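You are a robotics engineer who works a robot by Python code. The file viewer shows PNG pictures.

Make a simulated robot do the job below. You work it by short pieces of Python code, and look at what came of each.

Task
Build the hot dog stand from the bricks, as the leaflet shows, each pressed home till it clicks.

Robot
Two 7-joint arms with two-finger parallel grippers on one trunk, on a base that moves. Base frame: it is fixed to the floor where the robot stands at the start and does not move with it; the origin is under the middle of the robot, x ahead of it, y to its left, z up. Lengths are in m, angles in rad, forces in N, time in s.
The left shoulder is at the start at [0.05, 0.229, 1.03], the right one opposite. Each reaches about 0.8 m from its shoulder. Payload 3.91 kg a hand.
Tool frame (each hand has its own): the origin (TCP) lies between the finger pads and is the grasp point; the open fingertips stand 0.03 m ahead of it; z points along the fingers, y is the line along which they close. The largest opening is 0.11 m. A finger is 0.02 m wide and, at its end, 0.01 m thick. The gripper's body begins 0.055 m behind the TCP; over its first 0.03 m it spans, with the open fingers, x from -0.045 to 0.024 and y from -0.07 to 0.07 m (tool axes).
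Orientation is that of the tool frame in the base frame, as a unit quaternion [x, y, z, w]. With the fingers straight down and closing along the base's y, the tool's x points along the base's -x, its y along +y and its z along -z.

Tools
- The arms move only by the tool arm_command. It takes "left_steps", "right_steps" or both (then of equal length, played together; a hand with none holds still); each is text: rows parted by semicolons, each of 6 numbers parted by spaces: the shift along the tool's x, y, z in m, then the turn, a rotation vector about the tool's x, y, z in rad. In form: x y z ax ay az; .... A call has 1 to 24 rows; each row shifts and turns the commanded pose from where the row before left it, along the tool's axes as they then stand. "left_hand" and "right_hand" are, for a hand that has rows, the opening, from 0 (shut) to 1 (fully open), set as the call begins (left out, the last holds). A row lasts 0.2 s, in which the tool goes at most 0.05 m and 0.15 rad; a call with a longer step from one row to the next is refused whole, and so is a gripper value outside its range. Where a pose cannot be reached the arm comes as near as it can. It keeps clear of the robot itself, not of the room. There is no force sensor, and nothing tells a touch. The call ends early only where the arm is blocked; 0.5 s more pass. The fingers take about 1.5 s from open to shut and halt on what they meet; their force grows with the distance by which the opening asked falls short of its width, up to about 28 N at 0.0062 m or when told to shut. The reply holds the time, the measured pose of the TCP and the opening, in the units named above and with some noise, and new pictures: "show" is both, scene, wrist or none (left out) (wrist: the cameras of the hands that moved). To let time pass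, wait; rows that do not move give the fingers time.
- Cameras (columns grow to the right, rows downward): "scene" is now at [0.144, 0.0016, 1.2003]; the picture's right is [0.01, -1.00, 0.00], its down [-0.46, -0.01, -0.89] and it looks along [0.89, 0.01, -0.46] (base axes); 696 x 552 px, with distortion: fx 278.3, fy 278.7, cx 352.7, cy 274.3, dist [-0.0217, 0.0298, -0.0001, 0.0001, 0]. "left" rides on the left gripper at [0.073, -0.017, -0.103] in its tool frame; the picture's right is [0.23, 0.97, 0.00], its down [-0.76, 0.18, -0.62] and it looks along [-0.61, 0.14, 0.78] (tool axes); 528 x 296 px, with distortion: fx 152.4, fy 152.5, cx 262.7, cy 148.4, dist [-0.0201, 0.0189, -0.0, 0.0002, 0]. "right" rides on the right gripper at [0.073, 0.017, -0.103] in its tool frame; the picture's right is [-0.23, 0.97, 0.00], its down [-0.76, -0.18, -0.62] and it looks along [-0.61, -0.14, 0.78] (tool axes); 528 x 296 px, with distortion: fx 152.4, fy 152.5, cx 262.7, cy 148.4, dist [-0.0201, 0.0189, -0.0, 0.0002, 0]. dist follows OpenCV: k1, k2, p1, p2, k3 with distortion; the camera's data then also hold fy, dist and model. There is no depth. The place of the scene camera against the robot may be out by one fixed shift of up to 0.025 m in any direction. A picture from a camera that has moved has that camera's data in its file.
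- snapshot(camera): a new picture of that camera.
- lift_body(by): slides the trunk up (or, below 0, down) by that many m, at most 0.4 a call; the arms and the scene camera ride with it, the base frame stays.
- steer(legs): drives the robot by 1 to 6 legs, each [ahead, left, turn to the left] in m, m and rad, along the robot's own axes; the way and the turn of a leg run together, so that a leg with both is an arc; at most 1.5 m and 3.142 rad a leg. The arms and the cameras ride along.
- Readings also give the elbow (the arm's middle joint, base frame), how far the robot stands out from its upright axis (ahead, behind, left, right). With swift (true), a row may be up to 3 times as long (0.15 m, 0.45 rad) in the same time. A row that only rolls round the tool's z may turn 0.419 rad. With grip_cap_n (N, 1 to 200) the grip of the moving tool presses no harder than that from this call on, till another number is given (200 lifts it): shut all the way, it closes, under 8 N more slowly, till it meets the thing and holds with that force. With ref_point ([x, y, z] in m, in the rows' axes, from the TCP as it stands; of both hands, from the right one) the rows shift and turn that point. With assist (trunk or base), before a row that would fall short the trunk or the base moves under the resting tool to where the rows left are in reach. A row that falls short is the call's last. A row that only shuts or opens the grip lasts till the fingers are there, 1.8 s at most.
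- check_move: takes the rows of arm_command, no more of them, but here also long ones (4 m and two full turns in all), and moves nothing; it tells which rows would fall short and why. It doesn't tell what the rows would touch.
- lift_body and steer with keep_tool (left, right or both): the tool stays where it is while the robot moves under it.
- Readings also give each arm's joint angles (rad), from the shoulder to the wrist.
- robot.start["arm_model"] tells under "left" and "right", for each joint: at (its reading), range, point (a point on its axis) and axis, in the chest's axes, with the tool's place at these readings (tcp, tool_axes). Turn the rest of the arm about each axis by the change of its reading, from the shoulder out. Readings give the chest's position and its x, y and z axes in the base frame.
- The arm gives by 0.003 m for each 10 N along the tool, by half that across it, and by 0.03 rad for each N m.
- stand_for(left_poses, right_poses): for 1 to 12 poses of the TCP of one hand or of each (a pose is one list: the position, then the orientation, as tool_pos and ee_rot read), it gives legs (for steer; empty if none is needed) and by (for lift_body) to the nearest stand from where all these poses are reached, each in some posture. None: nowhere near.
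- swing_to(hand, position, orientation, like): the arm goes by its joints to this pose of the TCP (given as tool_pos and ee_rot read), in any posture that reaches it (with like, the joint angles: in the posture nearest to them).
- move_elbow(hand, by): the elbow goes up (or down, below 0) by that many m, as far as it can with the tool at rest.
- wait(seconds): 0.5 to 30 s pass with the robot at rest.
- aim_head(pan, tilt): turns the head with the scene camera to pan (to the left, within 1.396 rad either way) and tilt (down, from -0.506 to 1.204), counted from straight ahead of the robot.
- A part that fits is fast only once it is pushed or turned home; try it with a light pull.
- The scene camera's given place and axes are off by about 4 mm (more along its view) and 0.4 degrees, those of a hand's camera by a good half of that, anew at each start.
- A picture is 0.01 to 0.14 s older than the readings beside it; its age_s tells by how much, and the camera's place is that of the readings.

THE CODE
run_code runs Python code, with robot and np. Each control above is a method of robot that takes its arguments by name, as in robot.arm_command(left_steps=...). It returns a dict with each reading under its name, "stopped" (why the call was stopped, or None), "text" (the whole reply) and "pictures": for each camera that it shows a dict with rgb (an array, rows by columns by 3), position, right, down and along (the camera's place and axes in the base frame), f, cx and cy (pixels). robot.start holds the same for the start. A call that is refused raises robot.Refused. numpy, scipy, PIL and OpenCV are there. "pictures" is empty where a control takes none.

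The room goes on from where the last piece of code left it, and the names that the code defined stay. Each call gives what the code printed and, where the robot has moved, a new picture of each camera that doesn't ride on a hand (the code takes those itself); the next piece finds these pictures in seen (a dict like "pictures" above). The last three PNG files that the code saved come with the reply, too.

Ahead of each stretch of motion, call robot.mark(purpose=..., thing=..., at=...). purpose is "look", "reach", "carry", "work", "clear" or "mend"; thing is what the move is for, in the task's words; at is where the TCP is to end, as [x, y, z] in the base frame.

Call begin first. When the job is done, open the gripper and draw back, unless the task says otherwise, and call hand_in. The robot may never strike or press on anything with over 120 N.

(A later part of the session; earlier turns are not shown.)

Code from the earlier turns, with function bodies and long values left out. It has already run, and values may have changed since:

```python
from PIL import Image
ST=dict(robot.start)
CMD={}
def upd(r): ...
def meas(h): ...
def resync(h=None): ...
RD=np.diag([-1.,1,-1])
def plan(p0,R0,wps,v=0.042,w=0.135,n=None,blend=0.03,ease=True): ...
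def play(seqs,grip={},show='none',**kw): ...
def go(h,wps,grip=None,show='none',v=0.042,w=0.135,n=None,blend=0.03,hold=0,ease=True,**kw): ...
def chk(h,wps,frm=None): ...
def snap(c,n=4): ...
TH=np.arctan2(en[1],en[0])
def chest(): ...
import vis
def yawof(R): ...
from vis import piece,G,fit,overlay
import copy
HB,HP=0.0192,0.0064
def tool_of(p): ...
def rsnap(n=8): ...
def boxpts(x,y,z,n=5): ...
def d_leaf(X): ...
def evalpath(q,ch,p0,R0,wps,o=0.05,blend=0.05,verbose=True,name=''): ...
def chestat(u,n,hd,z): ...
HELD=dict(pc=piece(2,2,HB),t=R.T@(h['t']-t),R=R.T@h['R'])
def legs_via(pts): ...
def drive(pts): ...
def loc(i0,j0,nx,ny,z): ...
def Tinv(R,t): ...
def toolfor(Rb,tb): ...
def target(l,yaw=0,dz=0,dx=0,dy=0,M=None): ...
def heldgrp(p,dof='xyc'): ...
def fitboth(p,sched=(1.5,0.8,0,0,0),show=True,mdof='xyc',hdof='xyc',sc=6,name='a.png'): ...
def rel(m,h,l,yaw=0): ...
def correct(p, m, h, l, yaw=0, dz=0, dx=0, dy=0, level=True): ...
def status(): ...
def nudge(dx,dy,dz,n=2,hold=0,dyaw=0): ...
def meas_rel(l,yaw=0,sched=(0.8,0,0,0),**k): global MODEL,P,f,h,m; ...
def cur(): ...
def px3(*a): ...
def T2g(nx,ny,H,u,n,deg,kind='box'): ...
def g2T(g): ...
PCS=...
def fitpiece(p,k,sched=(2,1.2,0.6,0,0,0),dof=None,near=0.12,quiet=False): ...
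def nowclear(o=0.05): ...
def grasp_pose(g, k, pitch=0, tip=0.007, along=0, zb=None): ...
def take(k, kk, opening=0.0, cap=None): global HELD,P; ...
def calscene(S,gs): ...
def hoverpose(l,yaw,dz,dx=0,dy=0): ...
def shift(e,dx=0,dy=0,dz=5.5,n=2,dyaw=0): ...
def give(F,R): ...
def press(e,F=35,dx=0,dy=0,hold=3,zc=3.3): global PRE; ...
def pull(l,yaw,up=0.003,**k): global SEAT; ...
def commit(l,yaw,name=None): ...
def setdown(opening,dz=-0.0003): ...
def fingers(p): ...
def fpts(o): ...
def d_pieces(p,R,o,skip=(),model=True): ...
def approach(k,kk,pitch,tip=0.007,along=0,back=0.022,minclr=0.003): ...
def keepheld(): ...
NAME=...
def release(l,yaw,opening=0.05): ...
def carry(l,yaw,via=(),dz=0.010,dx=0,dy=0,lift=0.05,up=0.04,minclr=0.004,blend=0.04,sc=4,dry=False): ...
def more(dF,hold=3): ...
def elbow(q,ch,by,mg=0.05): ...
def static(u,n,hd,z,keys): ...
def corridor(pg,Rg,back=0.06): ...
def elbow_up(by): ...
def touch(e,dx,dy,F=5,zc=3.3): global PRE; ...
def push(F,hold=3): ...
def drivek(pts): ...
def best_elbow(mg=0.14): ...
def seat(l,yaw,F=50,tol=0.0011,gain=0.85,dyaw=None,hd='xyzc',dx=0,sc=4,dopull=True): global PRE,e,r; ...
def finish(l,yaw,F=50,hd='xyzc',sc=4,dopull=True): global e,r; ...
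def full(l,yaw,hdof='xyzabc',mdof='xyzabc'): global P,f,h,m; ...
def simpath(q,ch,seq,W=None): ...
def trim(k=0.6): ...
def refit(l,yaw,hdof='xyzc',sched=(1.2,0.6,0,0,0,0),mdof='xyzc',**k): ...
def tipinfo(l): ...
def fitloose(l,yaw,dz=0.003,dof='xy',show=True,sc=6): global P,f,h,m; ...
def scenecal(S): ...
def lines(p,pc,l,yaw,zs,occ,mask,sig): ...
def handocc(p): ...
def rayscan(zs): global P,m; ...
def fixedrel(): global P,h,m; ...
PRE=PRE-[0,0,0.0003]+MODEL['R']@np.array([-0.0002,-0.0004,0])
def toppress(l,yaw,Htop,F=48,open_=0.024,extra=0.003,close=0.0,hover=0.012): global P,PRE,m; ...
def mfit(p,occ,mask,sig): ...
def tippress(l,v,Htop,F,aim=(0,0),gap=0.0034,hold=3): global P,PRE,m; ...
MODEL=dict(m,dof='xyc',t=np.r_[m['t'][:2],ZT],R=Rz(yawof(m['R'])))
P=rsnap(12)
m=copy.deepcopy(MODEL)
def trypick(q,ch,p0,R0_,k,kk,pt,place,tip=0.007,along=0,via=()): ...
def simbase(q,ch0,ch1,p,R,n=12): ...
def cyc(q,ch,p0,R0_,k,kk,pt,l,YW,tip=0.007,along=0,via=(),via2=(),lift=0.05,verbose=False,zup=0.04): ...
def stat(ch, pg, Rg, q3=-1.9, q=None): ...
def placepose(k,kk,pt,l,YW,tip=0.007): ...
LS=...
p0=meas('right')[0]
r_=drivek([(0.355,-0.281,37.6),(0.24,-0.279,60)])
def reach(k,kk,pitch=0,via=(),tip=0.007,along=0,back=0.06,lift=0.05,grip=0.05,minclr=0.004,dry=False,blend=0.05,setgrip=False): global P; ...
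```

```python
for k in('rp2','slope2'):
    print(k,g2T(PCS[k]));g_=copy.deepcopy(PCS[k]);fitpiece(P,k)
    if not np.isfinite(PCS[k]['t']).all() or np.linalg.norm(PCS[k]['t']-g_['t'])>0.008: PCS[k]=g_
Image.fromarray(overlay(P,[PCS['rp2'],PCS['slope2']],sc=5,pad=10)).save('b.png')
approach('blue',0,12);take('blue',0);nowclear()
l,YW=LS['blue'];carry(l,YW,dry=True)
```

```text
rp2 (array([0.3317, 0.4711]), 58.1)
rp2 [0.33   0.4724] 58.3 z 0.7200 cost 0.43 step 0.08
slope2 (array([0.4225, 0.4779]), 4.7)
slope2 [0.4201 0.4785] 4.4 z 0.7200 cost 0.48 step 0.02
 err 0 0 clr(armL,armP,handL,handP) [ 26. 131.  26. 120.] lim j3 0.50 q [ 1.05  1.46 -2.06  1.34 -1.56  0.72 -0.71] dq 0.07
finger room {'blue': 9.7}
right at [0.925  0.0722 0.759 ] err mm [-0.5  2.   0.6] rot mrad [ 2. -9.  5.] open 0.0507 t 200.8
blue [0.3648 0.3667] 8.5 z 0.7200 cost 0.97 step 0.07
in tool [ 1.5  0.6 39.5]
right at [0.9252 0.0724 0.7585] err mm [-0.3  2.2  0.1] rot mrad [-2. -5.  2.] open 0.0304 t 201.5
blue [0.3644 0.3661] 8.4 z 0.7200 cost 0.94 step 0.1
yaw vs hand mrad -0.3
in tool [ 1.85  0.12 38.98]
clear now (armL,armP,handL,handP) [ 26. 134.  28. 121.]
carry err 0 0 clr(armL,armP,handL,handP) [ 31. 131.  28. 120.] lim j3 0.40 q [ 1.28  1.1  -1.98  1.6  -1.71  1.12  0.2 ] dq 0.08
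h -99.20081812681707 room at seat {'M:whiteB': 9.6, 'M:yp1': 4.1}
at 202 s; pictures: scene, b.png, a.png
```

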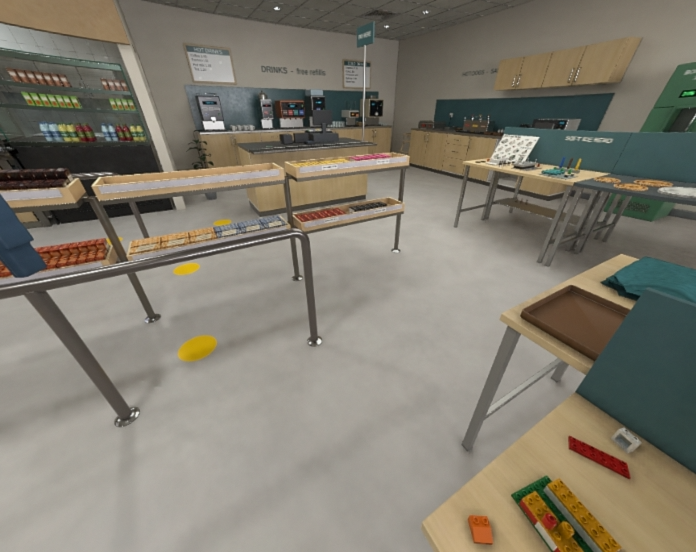

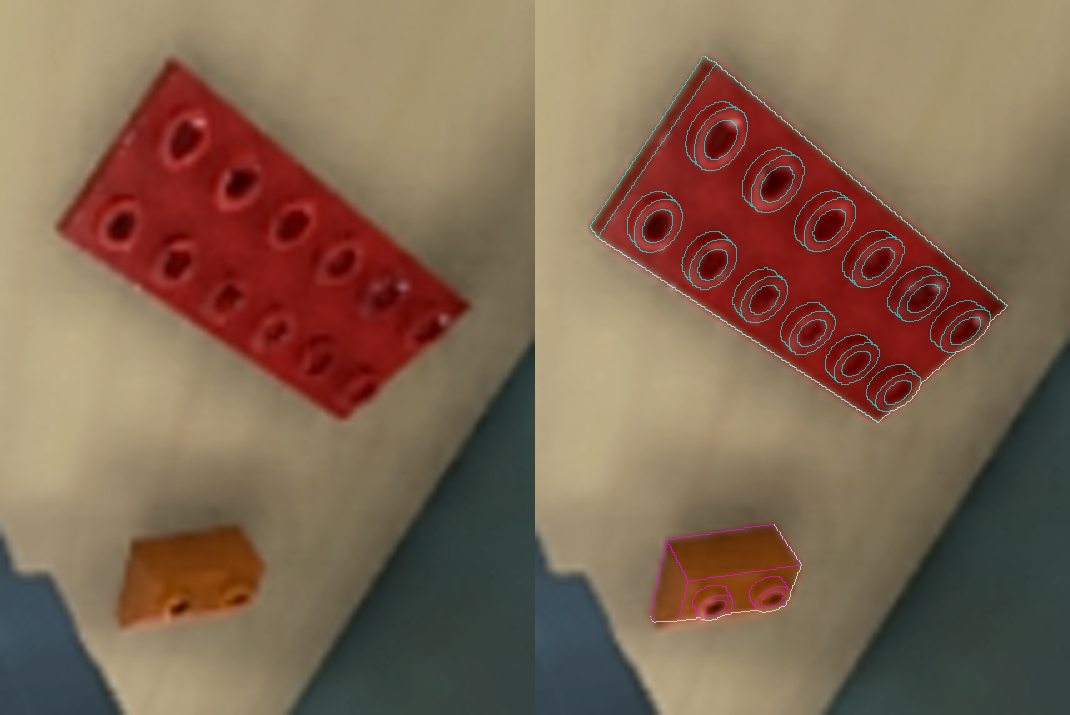

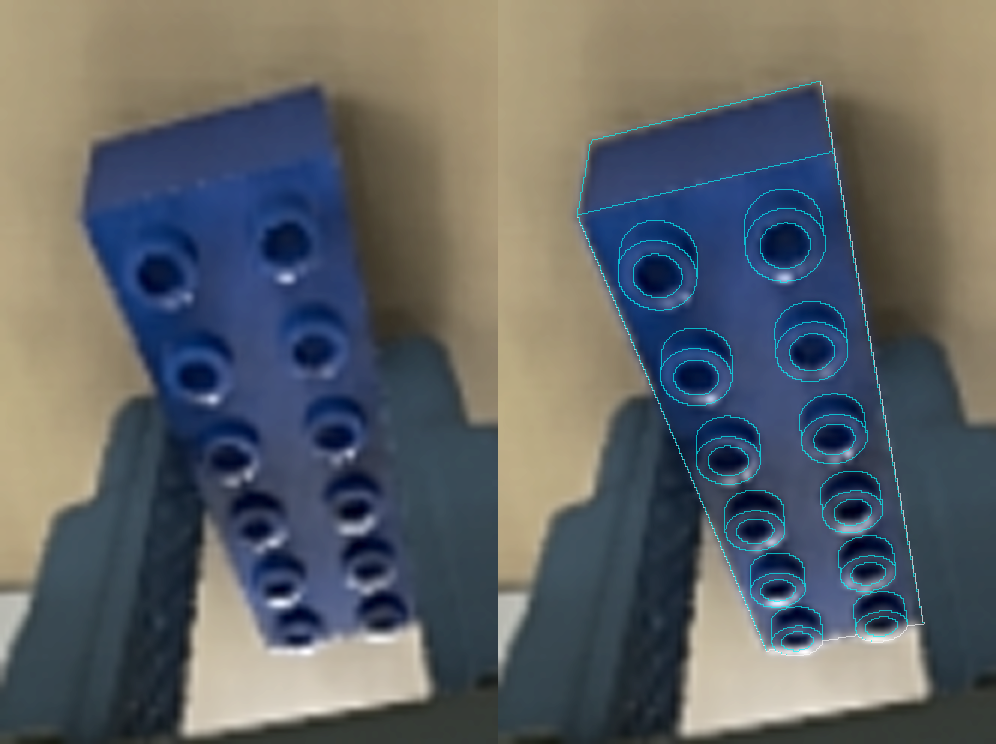

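```python
def d_held(p,R):
    pc=HELD['pc'];hx,hy,H=vis.pdims(pc)
    X=np.stack(np.meshgrid(np.linspace(-hx,hx,2*pc['nx']*2+1),np.linspace(-hy,hy,2*pc['ny']*2+1),[0,H]),-1).reshape(-1,3)
    X=(X@HELD['R'].T+HELD['t'])@R.T+p;out={}
    items=[(k,g['pcs'][0],g) for k,g in PCS.items()]+[('M:'+q_['name'],q_,MODEL) for q_ in MODEL['pcs']]
    for k,q_,g in items:
        Rw=g['R']@q_['R'];tw=g['R']@q_['t']+g['t'];Y=(X-tw)@Rw;hx,hy,H=vis.pdims(q_)
        d=np.linalg.norm(np.maximum(np.c_[np.abs(Y[:,0])-hx,np.abs(Y[:,1])-hy,np.maximum(Y[:,2]-H-0.0045,-Y[:,2])],0),axis=1).min()
        if d<0.02: out[k]=round(float(d*1e3),1)
    return out
def carry(l,yaw,via=(),dz=0.010,dx=0,dy=0,lift=0.05,up=0.04,minclr=0.004,blend=0.04,sc=4,dry=False,vert=False):
    ph,Rh=hoverpose(l,yaw,dz,dx,dy);p0,R0_=CMD['right']
    w=([(p0+[0,0,lift] if vert else p0-R0_[:,2]*lift,R0_)] if lift else [])+list(via)+[(ph+[0,0,up],Rh),(ph,Rh)]
    _,inf=evalpath(*cur(),w,blend=blend,name='carry');print('h',np.degrees(yawof(Rh@RD)-TH),'room at seat',d_pieces(*hoverpose(l,yaw,0),0.032))
    dd={}
    for s in plan(p0,R0_,w,v=0.008,w=0.04,blend=blend):
        if np.linalg.norm((s[0]-ph)[:2])>0.006:
            for n,v in d_held(*s).items(): dd[n]=min(dd.get(n,99),v)
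    print('load room on the way',dd,'leaflet %.0f'%(1e3*min(d_leaf((boxpts((-vis.pdims(HELD['pc'])[0],vis.pdims(HELD['pc'])[0]),(-vis.pdims(HELD['pc'])[1],vis.pdims(HELD['pc'])[1]),(0,0.02))@HELD['R'].T+HELD['t'])@s[1].T+s[0]).min() for s in inf['seq'])))
    if dry: return
    assert inf['C'].min()>minclr and inf['e']<0.001 and min(list(dd.values())+[99])>6
    robot.mark(purpose='carry',thing=NAME[HELD['name']],at=hoverpose(l,yaw,0)[0].tolist())
    go('right',w,blend=blend);status()
    e,r=refit(l,yaw,sched=(2,1.2,0.6,0,0,0,0),show=True,sc=sc);return e,r
e,r=carry(l,YW)
```

```text
carry err 0 0 clr(armL,armP,handL,handP) [ 31. 131.  28. 120.] lim j3 0.40 q [ 1.28  1.1  -1.98  1.6  -1.71  1.12  0.2 ] dq 0.08
h -99.20081812681707 room at seat {'M:whiteB': 9.6, 'M:yp1': 4.1}
load room on the way {} leaflet 40
right at [0.8603 0.3299 0.8012] err mm [-0.1  1.9  0.7] rot mrad [-2. -2.  4.] open 0.0304 t 203.7
t 203.7 err [-0.1  1.9  0.7] [-2. -2.  4.] q [1.264, 1.094, -1.972, 1.597, -1.724, 1.115, 0.213] chest [0.3214, 0.3219, 1.2298]
model [0.8298 0.3335 0.7207] yaw -1.9418 | held in tool [ 1.71 -0.   39.68] | cost 0.82 step 0.01
   off target mm [-1.05 -1.93  9.36] rot mrad [ 2.5 -0.8  4.7]
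at 204 s; pictures: scene, a.png
```

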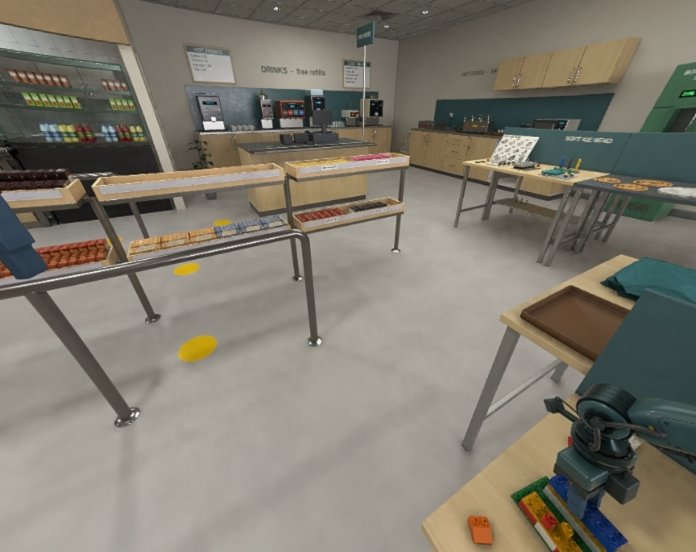

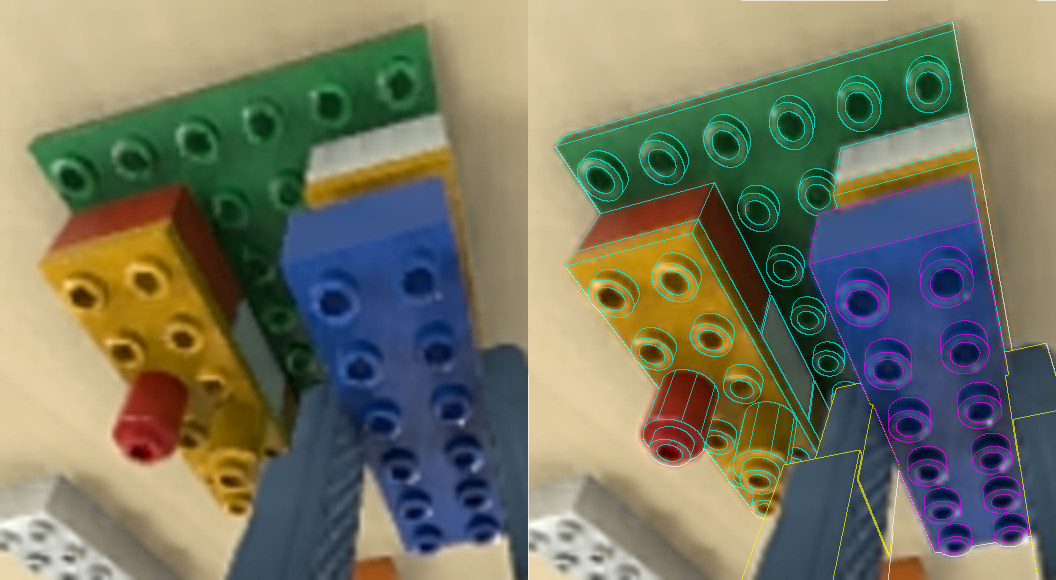

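```python
ok=seat(l,YW,52);print(ok);status()
```

```text
right at [0.8607 0.3294 0.7935] err mm [-0.8  3.   0.5] rot mrad [-1. -4.  4.] open 0.0304 t 204.6
model [0.8288 0.3346 0.7195] yaw -1.9355 | held in tool [ 1.79  0.01 39.58] | cost 0.78 step 0.1
   off target mm [-0.04 -0.02  2.95] rot mrad [ 3.6  0.8 -2.1]
right at [0.8619 0.3281 0.791 ] err mm [ 0.9  3.  11.8] rot mrad [-6. -3.  2.] open 0.0304 t 205.9
model [0.8298 0.333  0.7204] yaw -1.9365 | held in tool [ 1.47  0.03 39.37] | cost 0.78 step 0.13
   off target mm [ 0.08  0.09 -0.13] rot mrad [ 4.8 -4.8 -2.5]
right at [0.8619 0.3293 0.7946] err mm [ 0.3  2.7 -0.4] rot mrad [ 1. -5.  4.] open 0.0304 t 206.9
model [0.8301 0.3345 0.7242] yaw -1.9334 | held in tool [ 1.65  0.08 39.12] | cost 0.80 step 0.26
   off target mm [ 0.04  0.03 -0.16] rot mrad [ 4.7  2.5 -3.1]
HOLDS
True
t 206.9 err [ 0.3  2.7 -0.4] [ 1. -5.  4.] q [1.244, 1.089, -1.965, 1.581, -1.728, 1.103, 0.204] chest [0.3195, 0.3227, 1.2289]
at 207 s; pictures: scene, a.png
```

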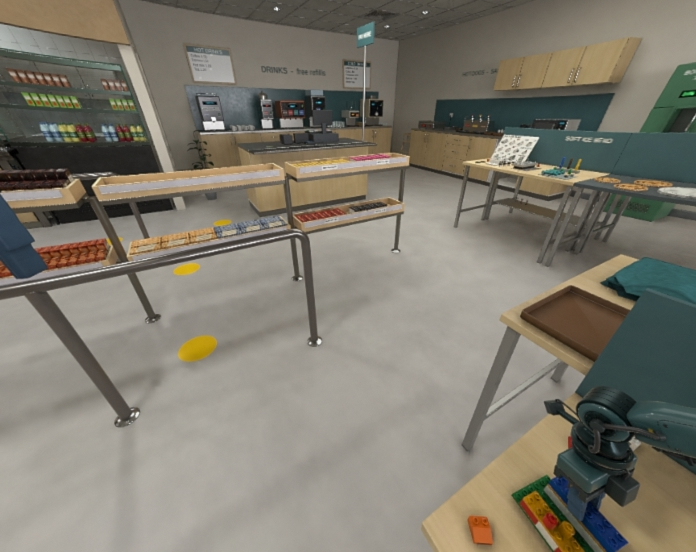

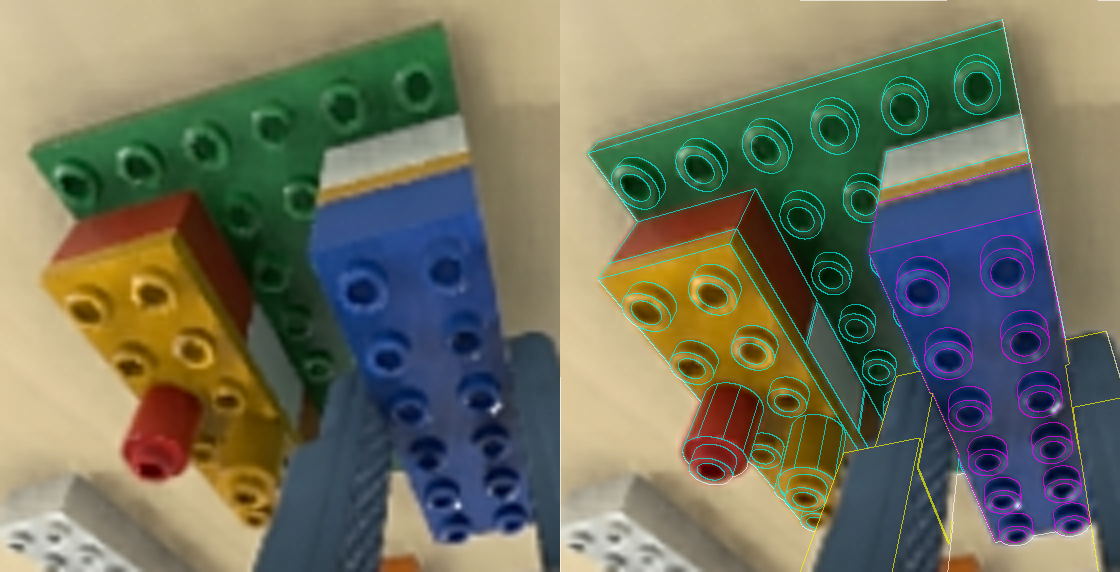

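```python
m_=m
full(l,YW)
m=m_
release(l,YW,0.05)
reach('whiteA',0,0,dry=True)
```

```text
0.782   off target mm [ 0.35 -0.15 -0.3 ] rot mrad [ -4.4 -17.4   1.1]
0.782   off target mm [ 0.1   0.1  -0.03] rot mrad [  2.5 -15.4   0.1]
0.783   off target mm [0.06 0.1  0.  ] rot mrad [  2.3 -14.9  -0.3]
0.784   off target mm [ 0.52  0.07 -0.34] rot mrad [  3.5 -19.8   0.3]
model [0.8301 0.3347 0.7238] [ 0.9 12.4 -0. ]
right at [0.862 0.328 0.791] err mm [0.4 1.4 0.3] rot mrad [-2. -5.  2.] open 0.0304 t 207.4
right at [0.8619 0.3282 0.7911] err mm [0.3 1.6 0.4] rot mrad [-1. -6.  4.] open 0.0505 t 208.2
to whiteA err 0 0 clr(armL,armP,handL,handP) [113. 236. 181. 231.] lim j4 0.20 q [ 1.1   1.28 -2.07  2.31 -2.41  1.04  0.88] dq 0.09
down err 0 0 clr(armL,armP,handL,handP) [ 89. 245. 165. 412.] lim j4 0.23 q [ 0.97  1.15 -2.08  2.12 -2.51  0.92  0.95] dq 0.05
h -95.15073172666743 {'whiteA': 9.3}
room on the way {}
at 208 s; pictures: scene
```

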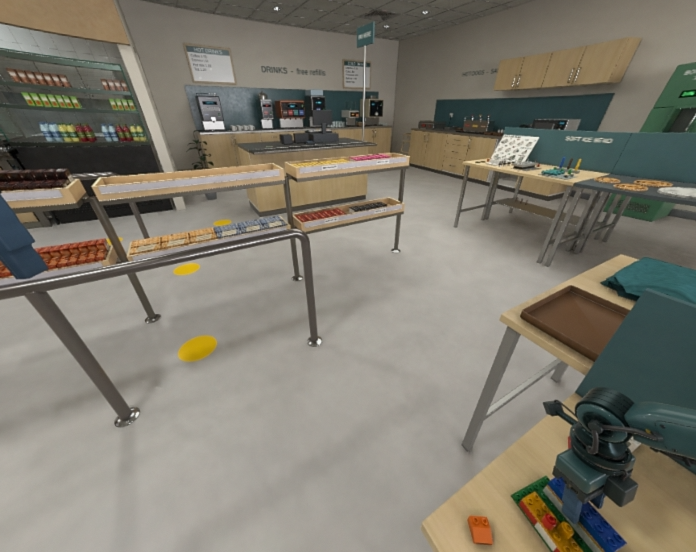

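```python
pg,Rg=grasp_pose(PCS['whiteA'],0,0);p0,R0_=CMD['right']
print(chk('right',[(p0+[0,0,0.05],R0_),(pg+[0,0,0.06],Rg),(pg,Rg)]))
pg1,Rg1=grasp_pose(PCS['win1'],0,0,0.02)
print(chk('right',[(p0+[0,0,0.05],R0_),(pg1+[0,0,0.06],Rg1),(pg1,Rg1)]))
```

```text
every row is in reach
{'stopped': None, 'text': 'every row is in reach', 'every row is in reach': '', 'pictures': {}}
every row is in reach
{'stopped': None, 'text': 'every row is in reach', 'every row is in reach': '', 'pictures': {}}
at 208 s; pictures: scene
```

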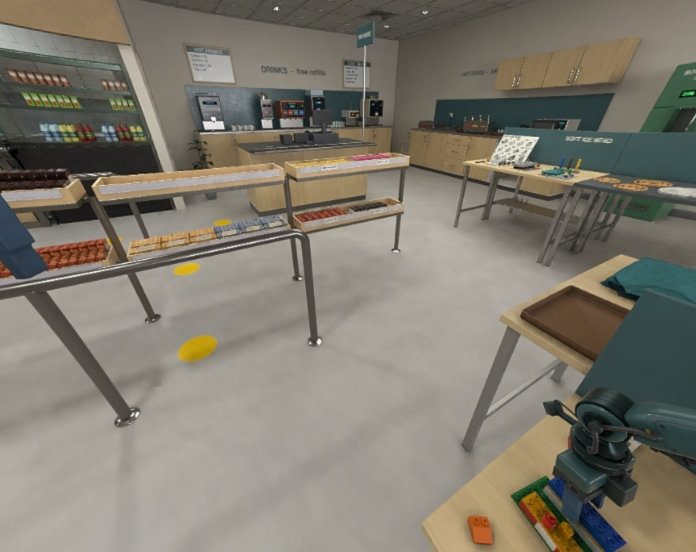

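```python
reach('whiteA',0,0)
Image.fromarray(P['rgb']).resize((1056,592),Image.LANCZOS).save('b.png')
```

```text
to whiteA err 0 0 clr(armL,armP,handL,handP) [113. 236. 181. 231.] lim j4 0.20 q [ 1.1   1.28 -2.07  2.31 -2.41  1.04  0.88] dq 0.09
down err 0 0 clr(armL,armP,handL,handP) [ 89. 245. 165. 412.] lim j4 0.23 q [ 0.97  1.15 -2.08  2.12 -2.51  0.92  0.95] dq 0.05
h -95.15073172666743 {'whiteA': 9.3}
room on the way {}
right at [0.6749 0.2964 0.8168] err mm [ 0.7  0.1 -0.2] rot mrad [-5. -4. -3.] open 0.0505 t 210.6
t 210.6 err [ 0.7  0.1 -0.2] [-5. -4. -3.] q [1.122, 1.265, -2.084, 2.311, -2.402, 1.047, 0.894] chest [0.3205, 0.3222, 1.2285]
clear now (armL,armP,handL,handP) [113. 249. 181. 411.]
whiteA [0.1904 0.0742] -4.9 z 0.7200 cost 1.09 step 0.08
at 211 s; pictures: scene, a.png, b.png
```

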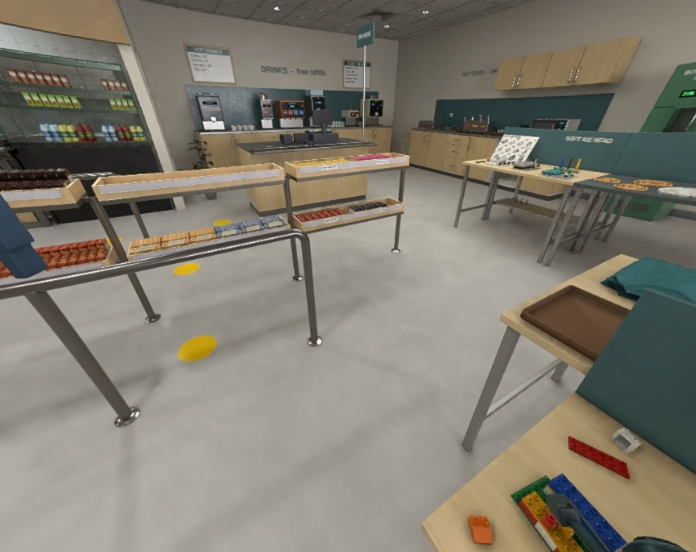

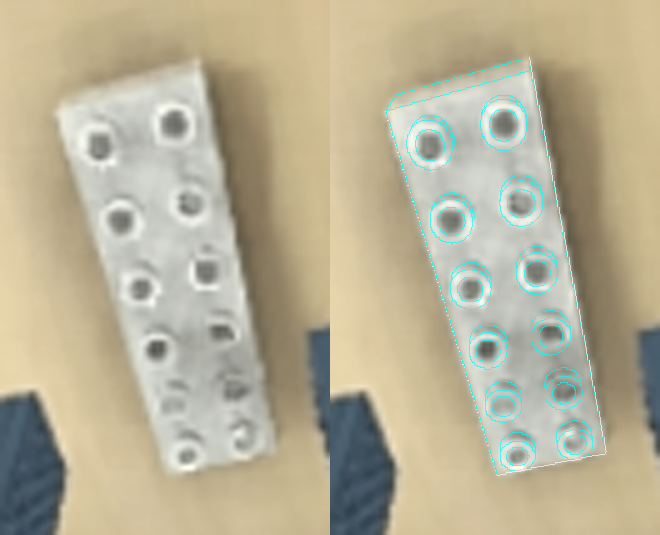

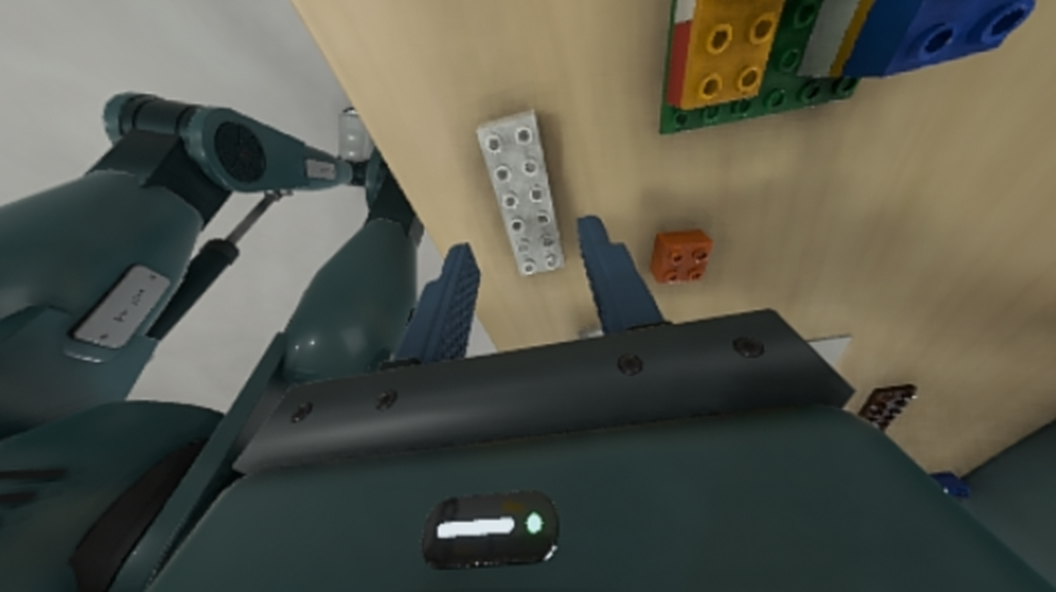

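```python
approach('whiteA',0,0);take('whiteA',0)
l,YW=LS['whiteA'];carry(l,YW,lift=0.085,up=0.03,dry=True)
```

```text
err 0 0 clr(armL,armP,handL,handP) [ 90. 244. 166. 410.] lim j4 0.22 q [ 0.99  1.14 -2.09  2.12 -2.5   0.92  0.95] dq 0.05
finger room {'whiteA': 9.6}
right at [0.6757 0.2988 0.7557] err mm [-0.4  1.5 -1.3] rot mrad [-5. -4. -1.] open 0.0505 t 212.1
whiteA [0.1892 0.0731] -4.9 z 0.7200 cost 1.30 step 0.51
in tool [-0.1 -0.6 35.7]
right at [0.6758 0.2988 0.7556] err mm [-0.3  1.5 -1.4] rot mrad [-3. -2. -1.] open 0.0306 t 212.8
whiteA [0.1892 0.0739] -4.9 z 0.7200 cost 1.25 step 0.26
yaw vs hand mrad 1.1
in tool [-0.12  0.21 35.6 ]
carry err 0 0 clr(armL,armP,handL,handP) [ 96. 243. 168. 235.] lim j4 0.19 q [ 1.28  1.26 -1.97  1.76 -1.83  0.93  0.24] dq 0.08
h -98.69397714728757 room at seat {'M:blue': 3.3}
load room on the way {} leaflet 154
at 213 s; pictures: scene, a.png
```

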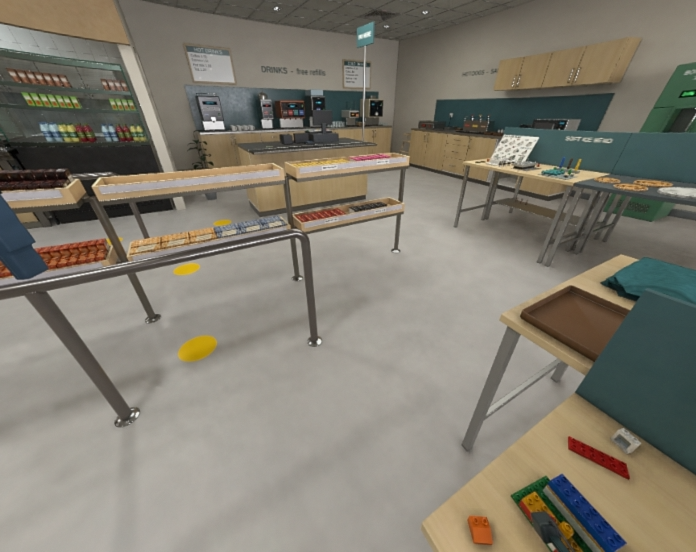

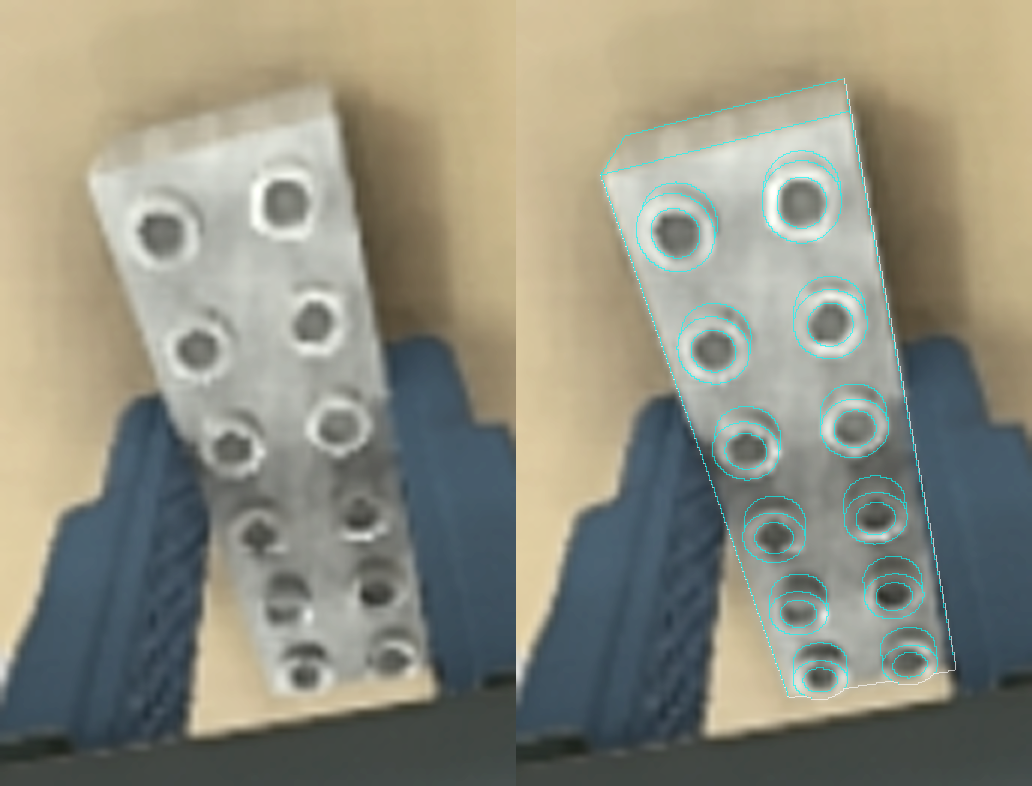

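```python
e,r=carry(l,YW,lift=0.085,up=0.03)
```

```text
carry err 0 0 clr(armL,armP,handL,handP) [ 96. 243. 168. 235.] lim j4 0.19 q [ 1.28  1.26 -1.97  1.76 -1.83  0.93  0.24] dq 0.08
h -98.69397714728757 room at seat {'M:blue': 3.3}
load room on the way {} leaflet 154
right at [0.8588 0.3249 0.8173] err mm [-1.   1.5  0.5] rot mrad [ 3. -1. -2.] open 0.0306 t 215.0
t 215.0 err [-1.   1.5  0.5] [ 3. -1. -2.] q [1.332, 1.262, -2.023, 1.777, -1.827, 0.929, 0.251] chest [0.3208, 0.3227, 1.2258]
model [0.8301 0.3341 0.7208] yaw -1.9340 | held in tool [-0.45  0.11 36.21] | cost 1.05 step 0.12
   off target mm [-1.18 -1.68  9.14] rot mrad [-0.4  2.9  1. ]
at 215 s; pictures: scene, a.png
```

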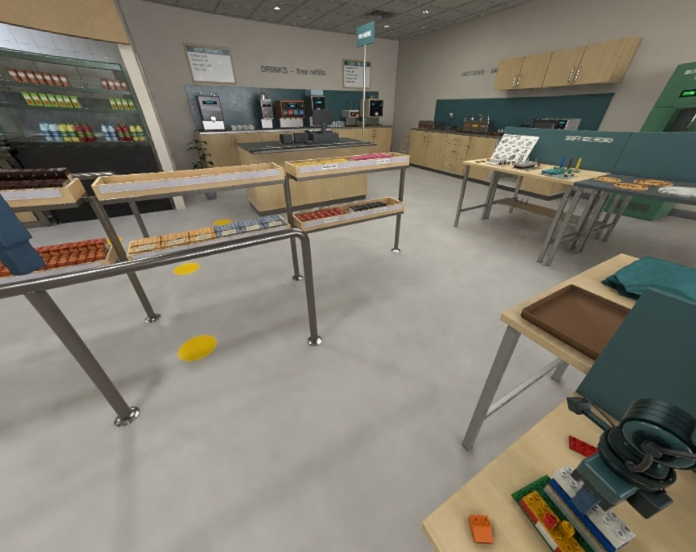

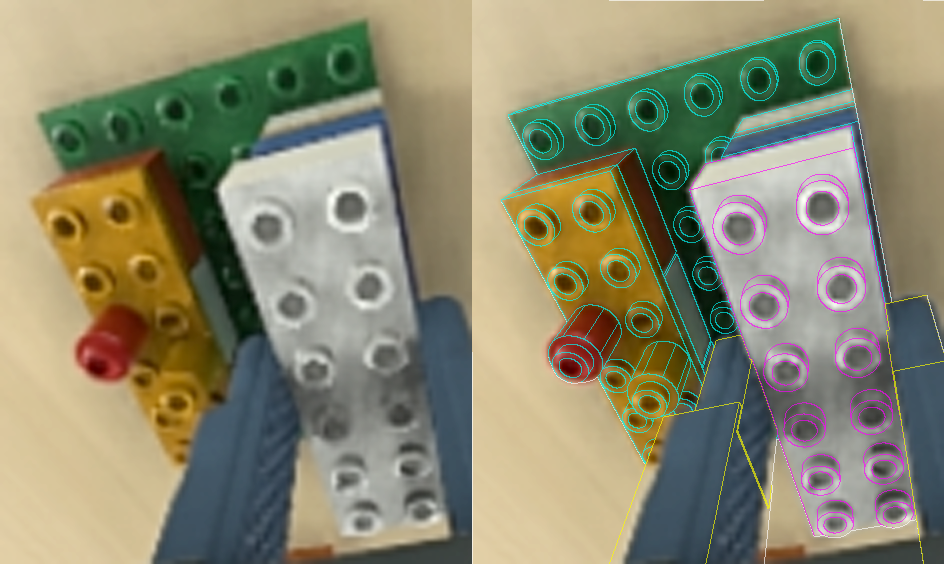

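```python
ok=seat(l,YW,52);print(ok);status()
```

```text
right at [0.861  0.3227 0.8128] err mm [0.3 0.7 3.3] rot mrad [-4.  2. -0.] open 0.0306 t 215.8
model [0.8296 0.3334 0.7205] yaw -1.9326 | held in tool [-0.39  0.1  36.22] | cost 1.07 step 0.08
   off target mm [-0.48  1.4   4.85] rot mrad [-0.5 -4.3  2.6]
NOT ALIGNED
False
t 215.8 err [0.3 0.7 3.3] [-4.  2. -0.] q [1.321, 1.251, -2.023, 1.752, -1.815, 0.922, 0.234] chest [0.3193, 0.3219, 1.2259]
at 216 s; pictures: scene
```

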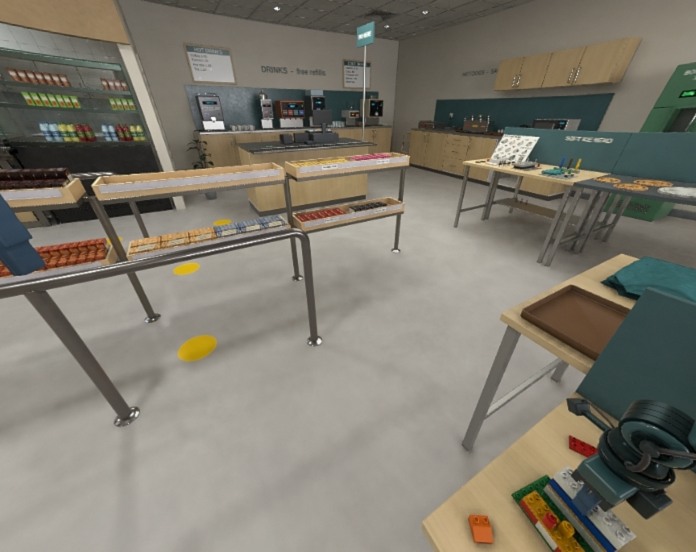

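```python
def reseat(l,yaw,gain=0.85,hd='xyzc',up=0.004):
    global e,r,PRE
    c,C=CMD['right'];d=MODEL['R']@np.array([-gain*e[0],-gain*e[1],0]);PRE=PRE+d
    play({'right':[(c+[0,0,up],C),(c+d+[0,0,up],C),(PRE+[0,0,0.001],C),(PRE+give(5,C),C)]})
    e,r=refit(l,yaw,hdof=hd);return max(abs(e[0]),abs(e[1]))<0.0011
if reseat(l,YW): print(finish(l,YW,52))
```

```text
right at [0.8597 0.3248 0.8117] err mm [0.2 2.8 2.2] rot mrad [ 1. -2. -3.] open 0.0306 t 216.8
model [0.8296 0.3354 0.72  ] yaw -1.9332 | held in tool [-0.38  0.1  36.15] | cost 1.04 step 0.16
   off target mm [-0.34  0.12  4.4 ] rot mrad [ 1.2  1.8 -0.2]
right at [0.8602 0.3232 0.8077] err mm [ 0.7  1.2 12.3] rot mrad [ 3. -5. -3.] open 0.0306 t 218.0
model [0.8302 0.3335 0.721 ] yaw -1.9326 | held in tool [-0.69  0.   34.97] | cost 1.07 step 0.13
   off target mm [-0.42 -0.11  0.56] rot mrad [ 3.5  5.  -4. ]
right at [0.859  0.3233 0.8107] err mm [-0.5  1.3 -1. ] rot mrad [ 2. -3. -2.] open 0.0306 t 219.0
model [0.8288 0.3334 0.7237] yaw -1.9315 | held in tool [-0.71  0.04 35.01] | cost 1.09 step 0.14
   off target mm [-0.49  0.03  0.75] rot mrad [ 2.4  3.4 -3. ]
HOLDS
True
at 219 s; pictures: scene, a.png
```

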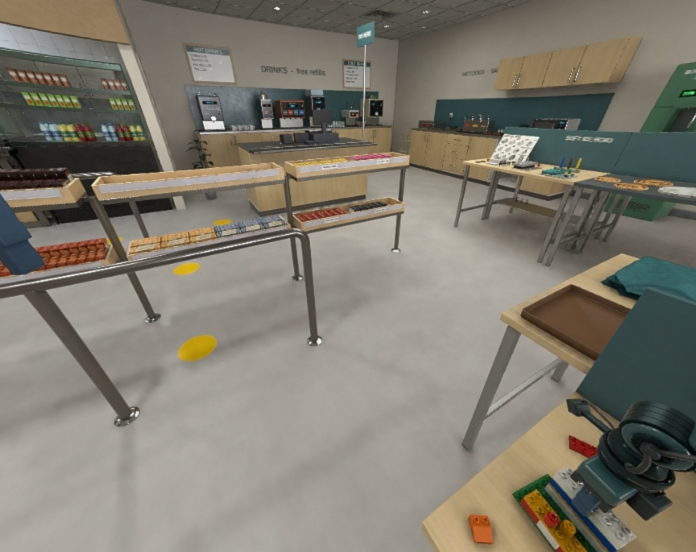

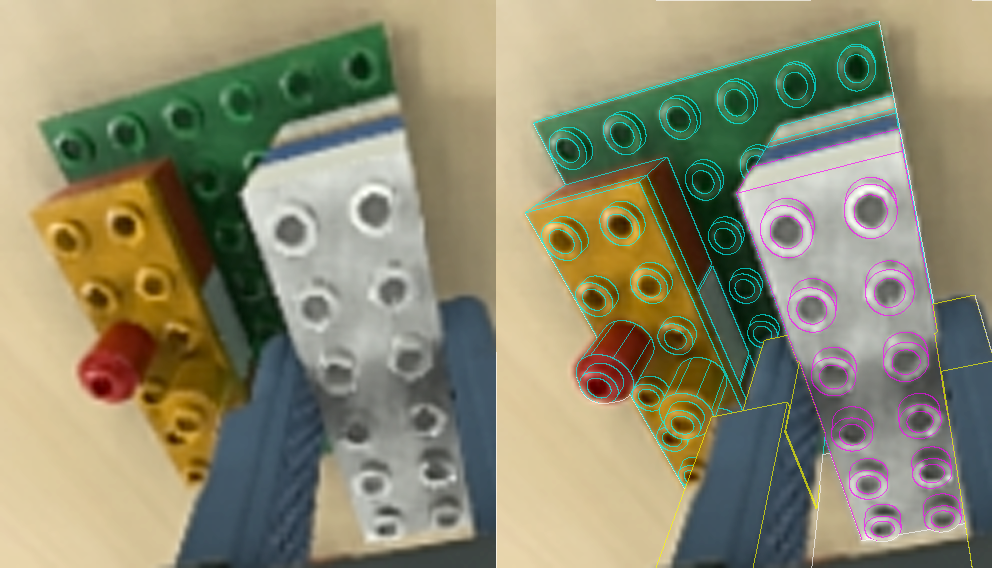

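```python
m_=m
full(l,YW)
m=m_
S=scenecal(snap('scene',8))
x,y=500,440
Image.fromarray(S['rgb'][y:552,x:650]).resize((150*7,112*7),Image.LANCZOS).save('s.png')
```

```text
1.075   off target mm [ 0.34 -0.8   0.25] rot mrad [-26.2 -20.5   0.2]
1.074   off target mm [ 0.33 -0.81  0.27] rot mrad [-26.2 -20.3  -0. ]
1.075   off target mm [ 0.35 -0.81  0.21] rot mrad [-27.  -21.1   0.2]
1.074   off target mm [ 0.34 -0.82  0.27] rot mrad [-26.2 -20.2  -0.1]
model [0.8287 0.3334 0.7237] [-2.7 -0.3 -0. ]
at 219 s; pictures: s.png
```

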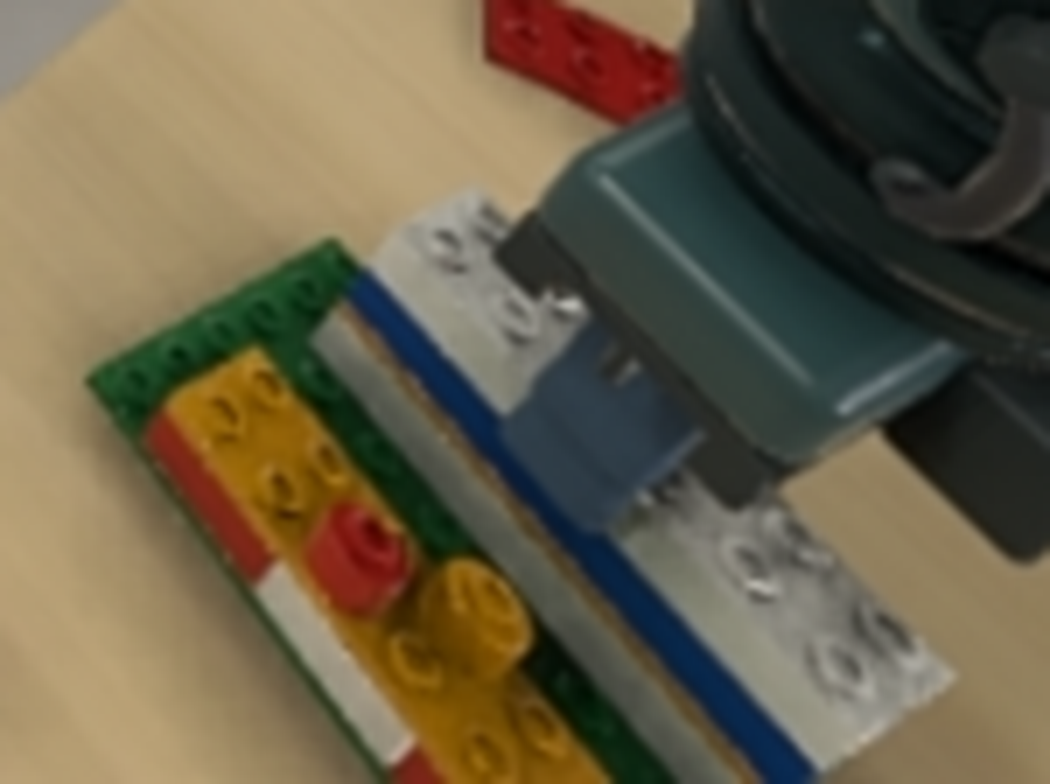

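```python
release(l,YW,0.05)
pg,Rg=grasp_pose(PCS['win1'],0,0,0.016)
reach('win1',0,0,tip=0.016,lift=0.04,dry=True)
p0,R0_=CMD['right']
print(chk('right',[(p0+[0,0,0.04],R0_),(pg+[0,0,0.06],Rg),(pg,Rg)])['text'])
```

```text
right at [0.8595 0.3237 0.8079] err mm [0.  1.7 0.5] rot mrad [ 4. -2. -2.] open 0.0306 t 219.4
right at [0.8595 0.3238 0.8081] err mm [0.  1.8 0.7] rot mrad [ 4. -2. -2.] open 0.0507 t 220.2
to win1 err 0 0 clr(armL,armP,handL,handP) [112. 243.  59. 235.] lim j4 0.11 q [ 1.02  1.79 -2.25  2.4  -2.64  0.78  0.48] dq 0.09
down err 0 0 clr(armL,armP,handL,handP) [ 87. 282.  46. 392.] lim j5 0.03 q [ 0.92  1.54 -2.29  2.22 -2.83  0.69  0.78] dq 0.08
h -86.99623778574255 {'win1': 9.3}
room on the way {'M:whiteA': 17.2}
every row is in reach
every row is in reach
at 220 s; pictures: scene
```

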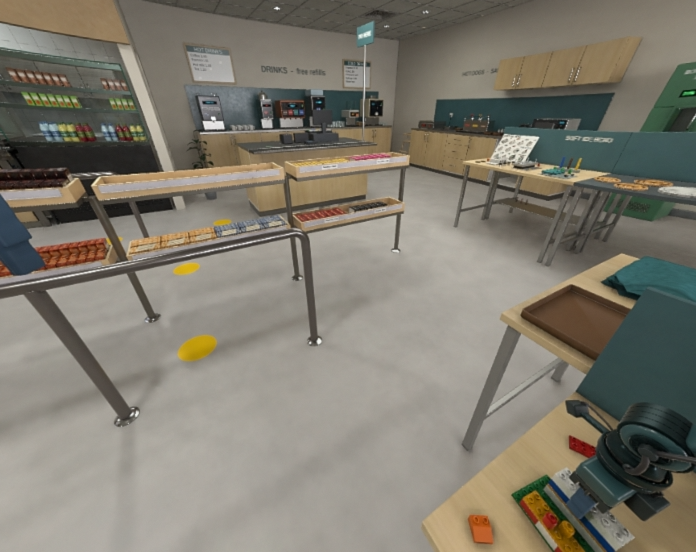

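```python
reach('win1',0,0,tip=0.016,lift=0.04,back=0.055)
Image.fromarray(P['rgb']).resize((1056,592),Image.LANCZOS).save('b.png')
Image.fromarray(overlay(P,[PCS['win1']],sc=10,pad=10)).save('a.png')
```

```text
to win1 err 0 0 clr(armL,armP,handL,handP) [110. 243.  58. 235.] lim j4 0.13 q [ 1.01  1.77 -2.25  2.39 -2.65  0.77  0.5 ] dq 0.09
down err 0 0 clr(armL,armP,handL,handP) [ 87. 282.  46. 392.] lim j5 0.03 q [ 0.92  1.54 -2.3   2.22 -2.83  0.69  0.78] dq 0.09
h -86.99623778574255 {'win1': 9.3}
room on the way {'M:whiteA': 15.9}
right at [0.6644 0.1576 0.8221] err mm [-0.8  2.8  1.1] rot mrad [-2. -7. -0.] open 0.0507 t 222.2
t 222.2 err [-0.8  2.8  1.1] [-2. -7. -0.] q [0.974, 1.74, -2.236, 2.384, -2.684, 0.771, 0.546] chest [0.3212, 0.3226, 1.2288]
clear now (armL,armP,handL,handP) [113. 321.  61. 393.]
win1 [0.3306 0.0944] 3.5 z 0.7200 cost 0.83 step 0.21
at 222 s; pictures: scene, b.png, a.png
```

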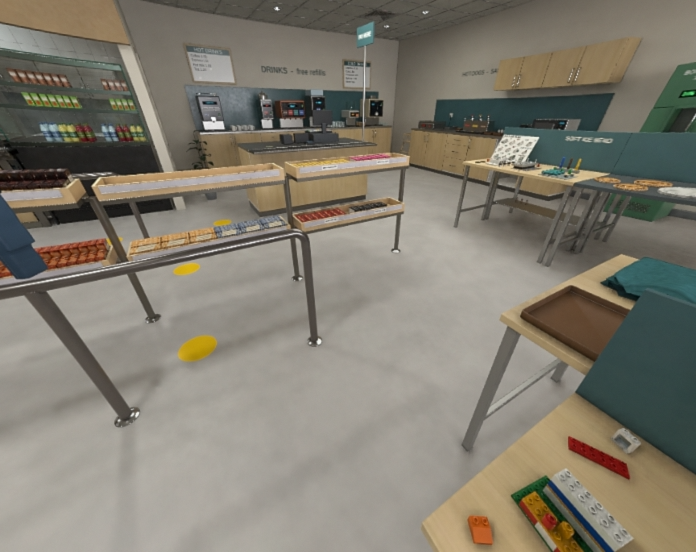

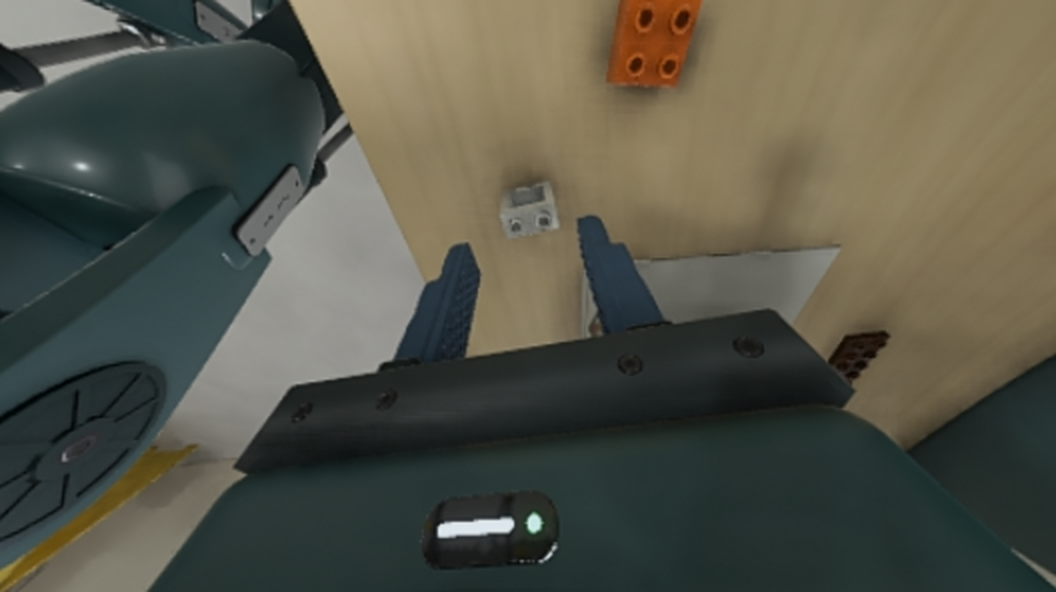

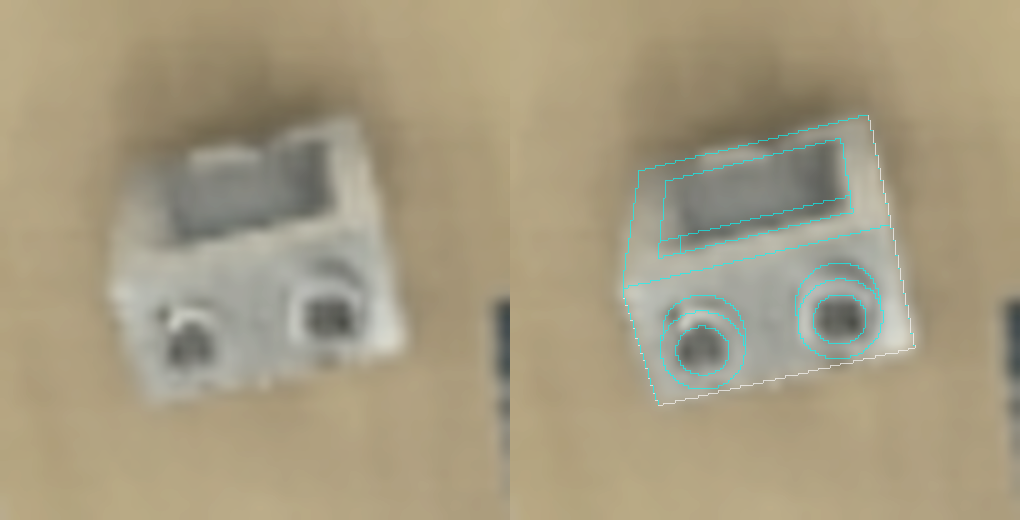

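```python
approach('win1',0,0,tip=0.016,back=0.028);status()
Image.fromarray(overlay(P,[PCS['win1']],sc=9,pad=10)).save('b.png')
```

```text
err 0 0 clr(armL,armP,handL,handP) [ 87. 281.  47. 390.] lim j5 0.03 q [ 0.89  1.53 -2.27  2.2  -2.83  0.69  0.77] dq 0.09
finger room {'win1': 9.7}
right at [0.6655 0.1567 0.7656] err mm [-1.   0.7 -0.4] rot mrad [-3. -5. -1.] open 0.0507 t 223.4
win1 [0.3328 0.0935] 3.9 z 0.7200 cost 0.79 step 0.28
in tool [-2.7 -0.3 45.6]
t 223.4 err [-1.   0.7 -0.4] [-3. -5. -1.] q [0.923, 1.513, -2.304, 2.199, -2.838, 0.691, 0.791] chest [0.3212, 0.3226, 1.2288]
at 223 s; pictures: scene, b.png
```

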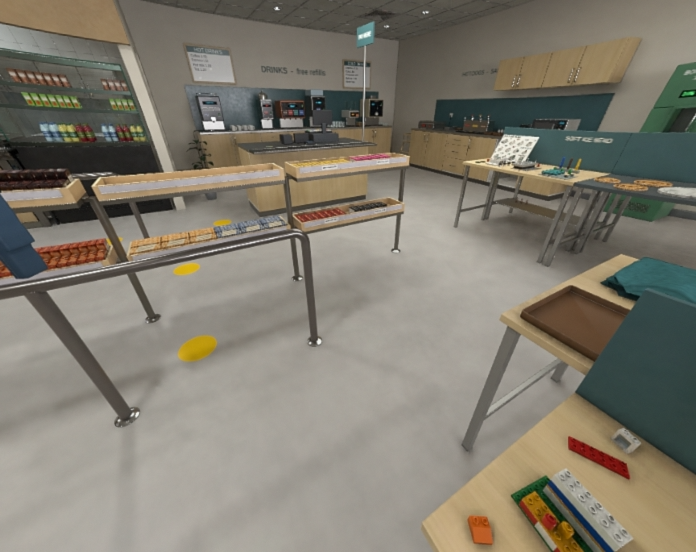

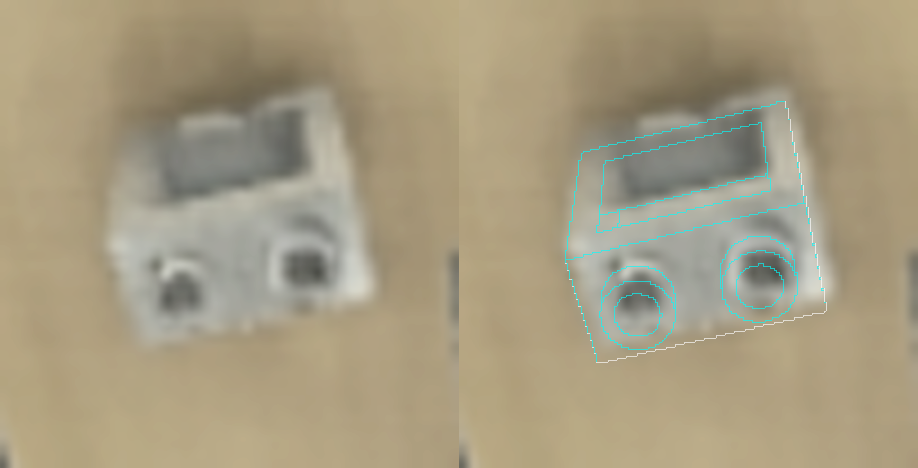

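```python
take('win1',0)
Image.fromarray(overlay(P,[dict(pcs=[HELD['pc']],t=tool_of(P)[0]+tool_of(P)[1]@HELD['t'],R=tool_of(P)[1]@HELD['R'])],sc=9,pad=12)).save('a.png')
l,YW=LS['win1'];carry(l,YW,lift=0.06,up=0.03,dry=True)
```

```text
right at [0.6671 0.1563 0.7667] err mm [0.6 0.3 0.7] rot mrad [-2. -4. -2.] open 0.0309 t 224.2
win1 [0.3329 0.0952] 3.2 z 0.7200 cost 0.80 step 0.08
yaw vs hand mrad -3.9
in tool [-2.77 -0.09 46.7 ]
Traceback (most recent call last):
  File "code139", line 2, in <module>
    Image.fromarray(overlay(P,[dict(pcs=[HELD['pc']],t=tool_of(P)[0]+tool_of(P)[1]@HELD['t'],R=tool_of(P)[1]@HELD['R'])],sc=9,pad=12)).save('a.png')
                    ~~~~~~~^^^^^^^^^^^^^^^^^^^^^^^^^^^^^^^^^^^^^^^^^^^^^^^^^^^^^^^^^^^^^^^^^^^^^^^^^^^^^^^^^^^^^^^^^^^^^^^^^^^^^^^^^^
ValueError: need at least one array to concatenate
at 224 s; pictures: scene, a.png
```

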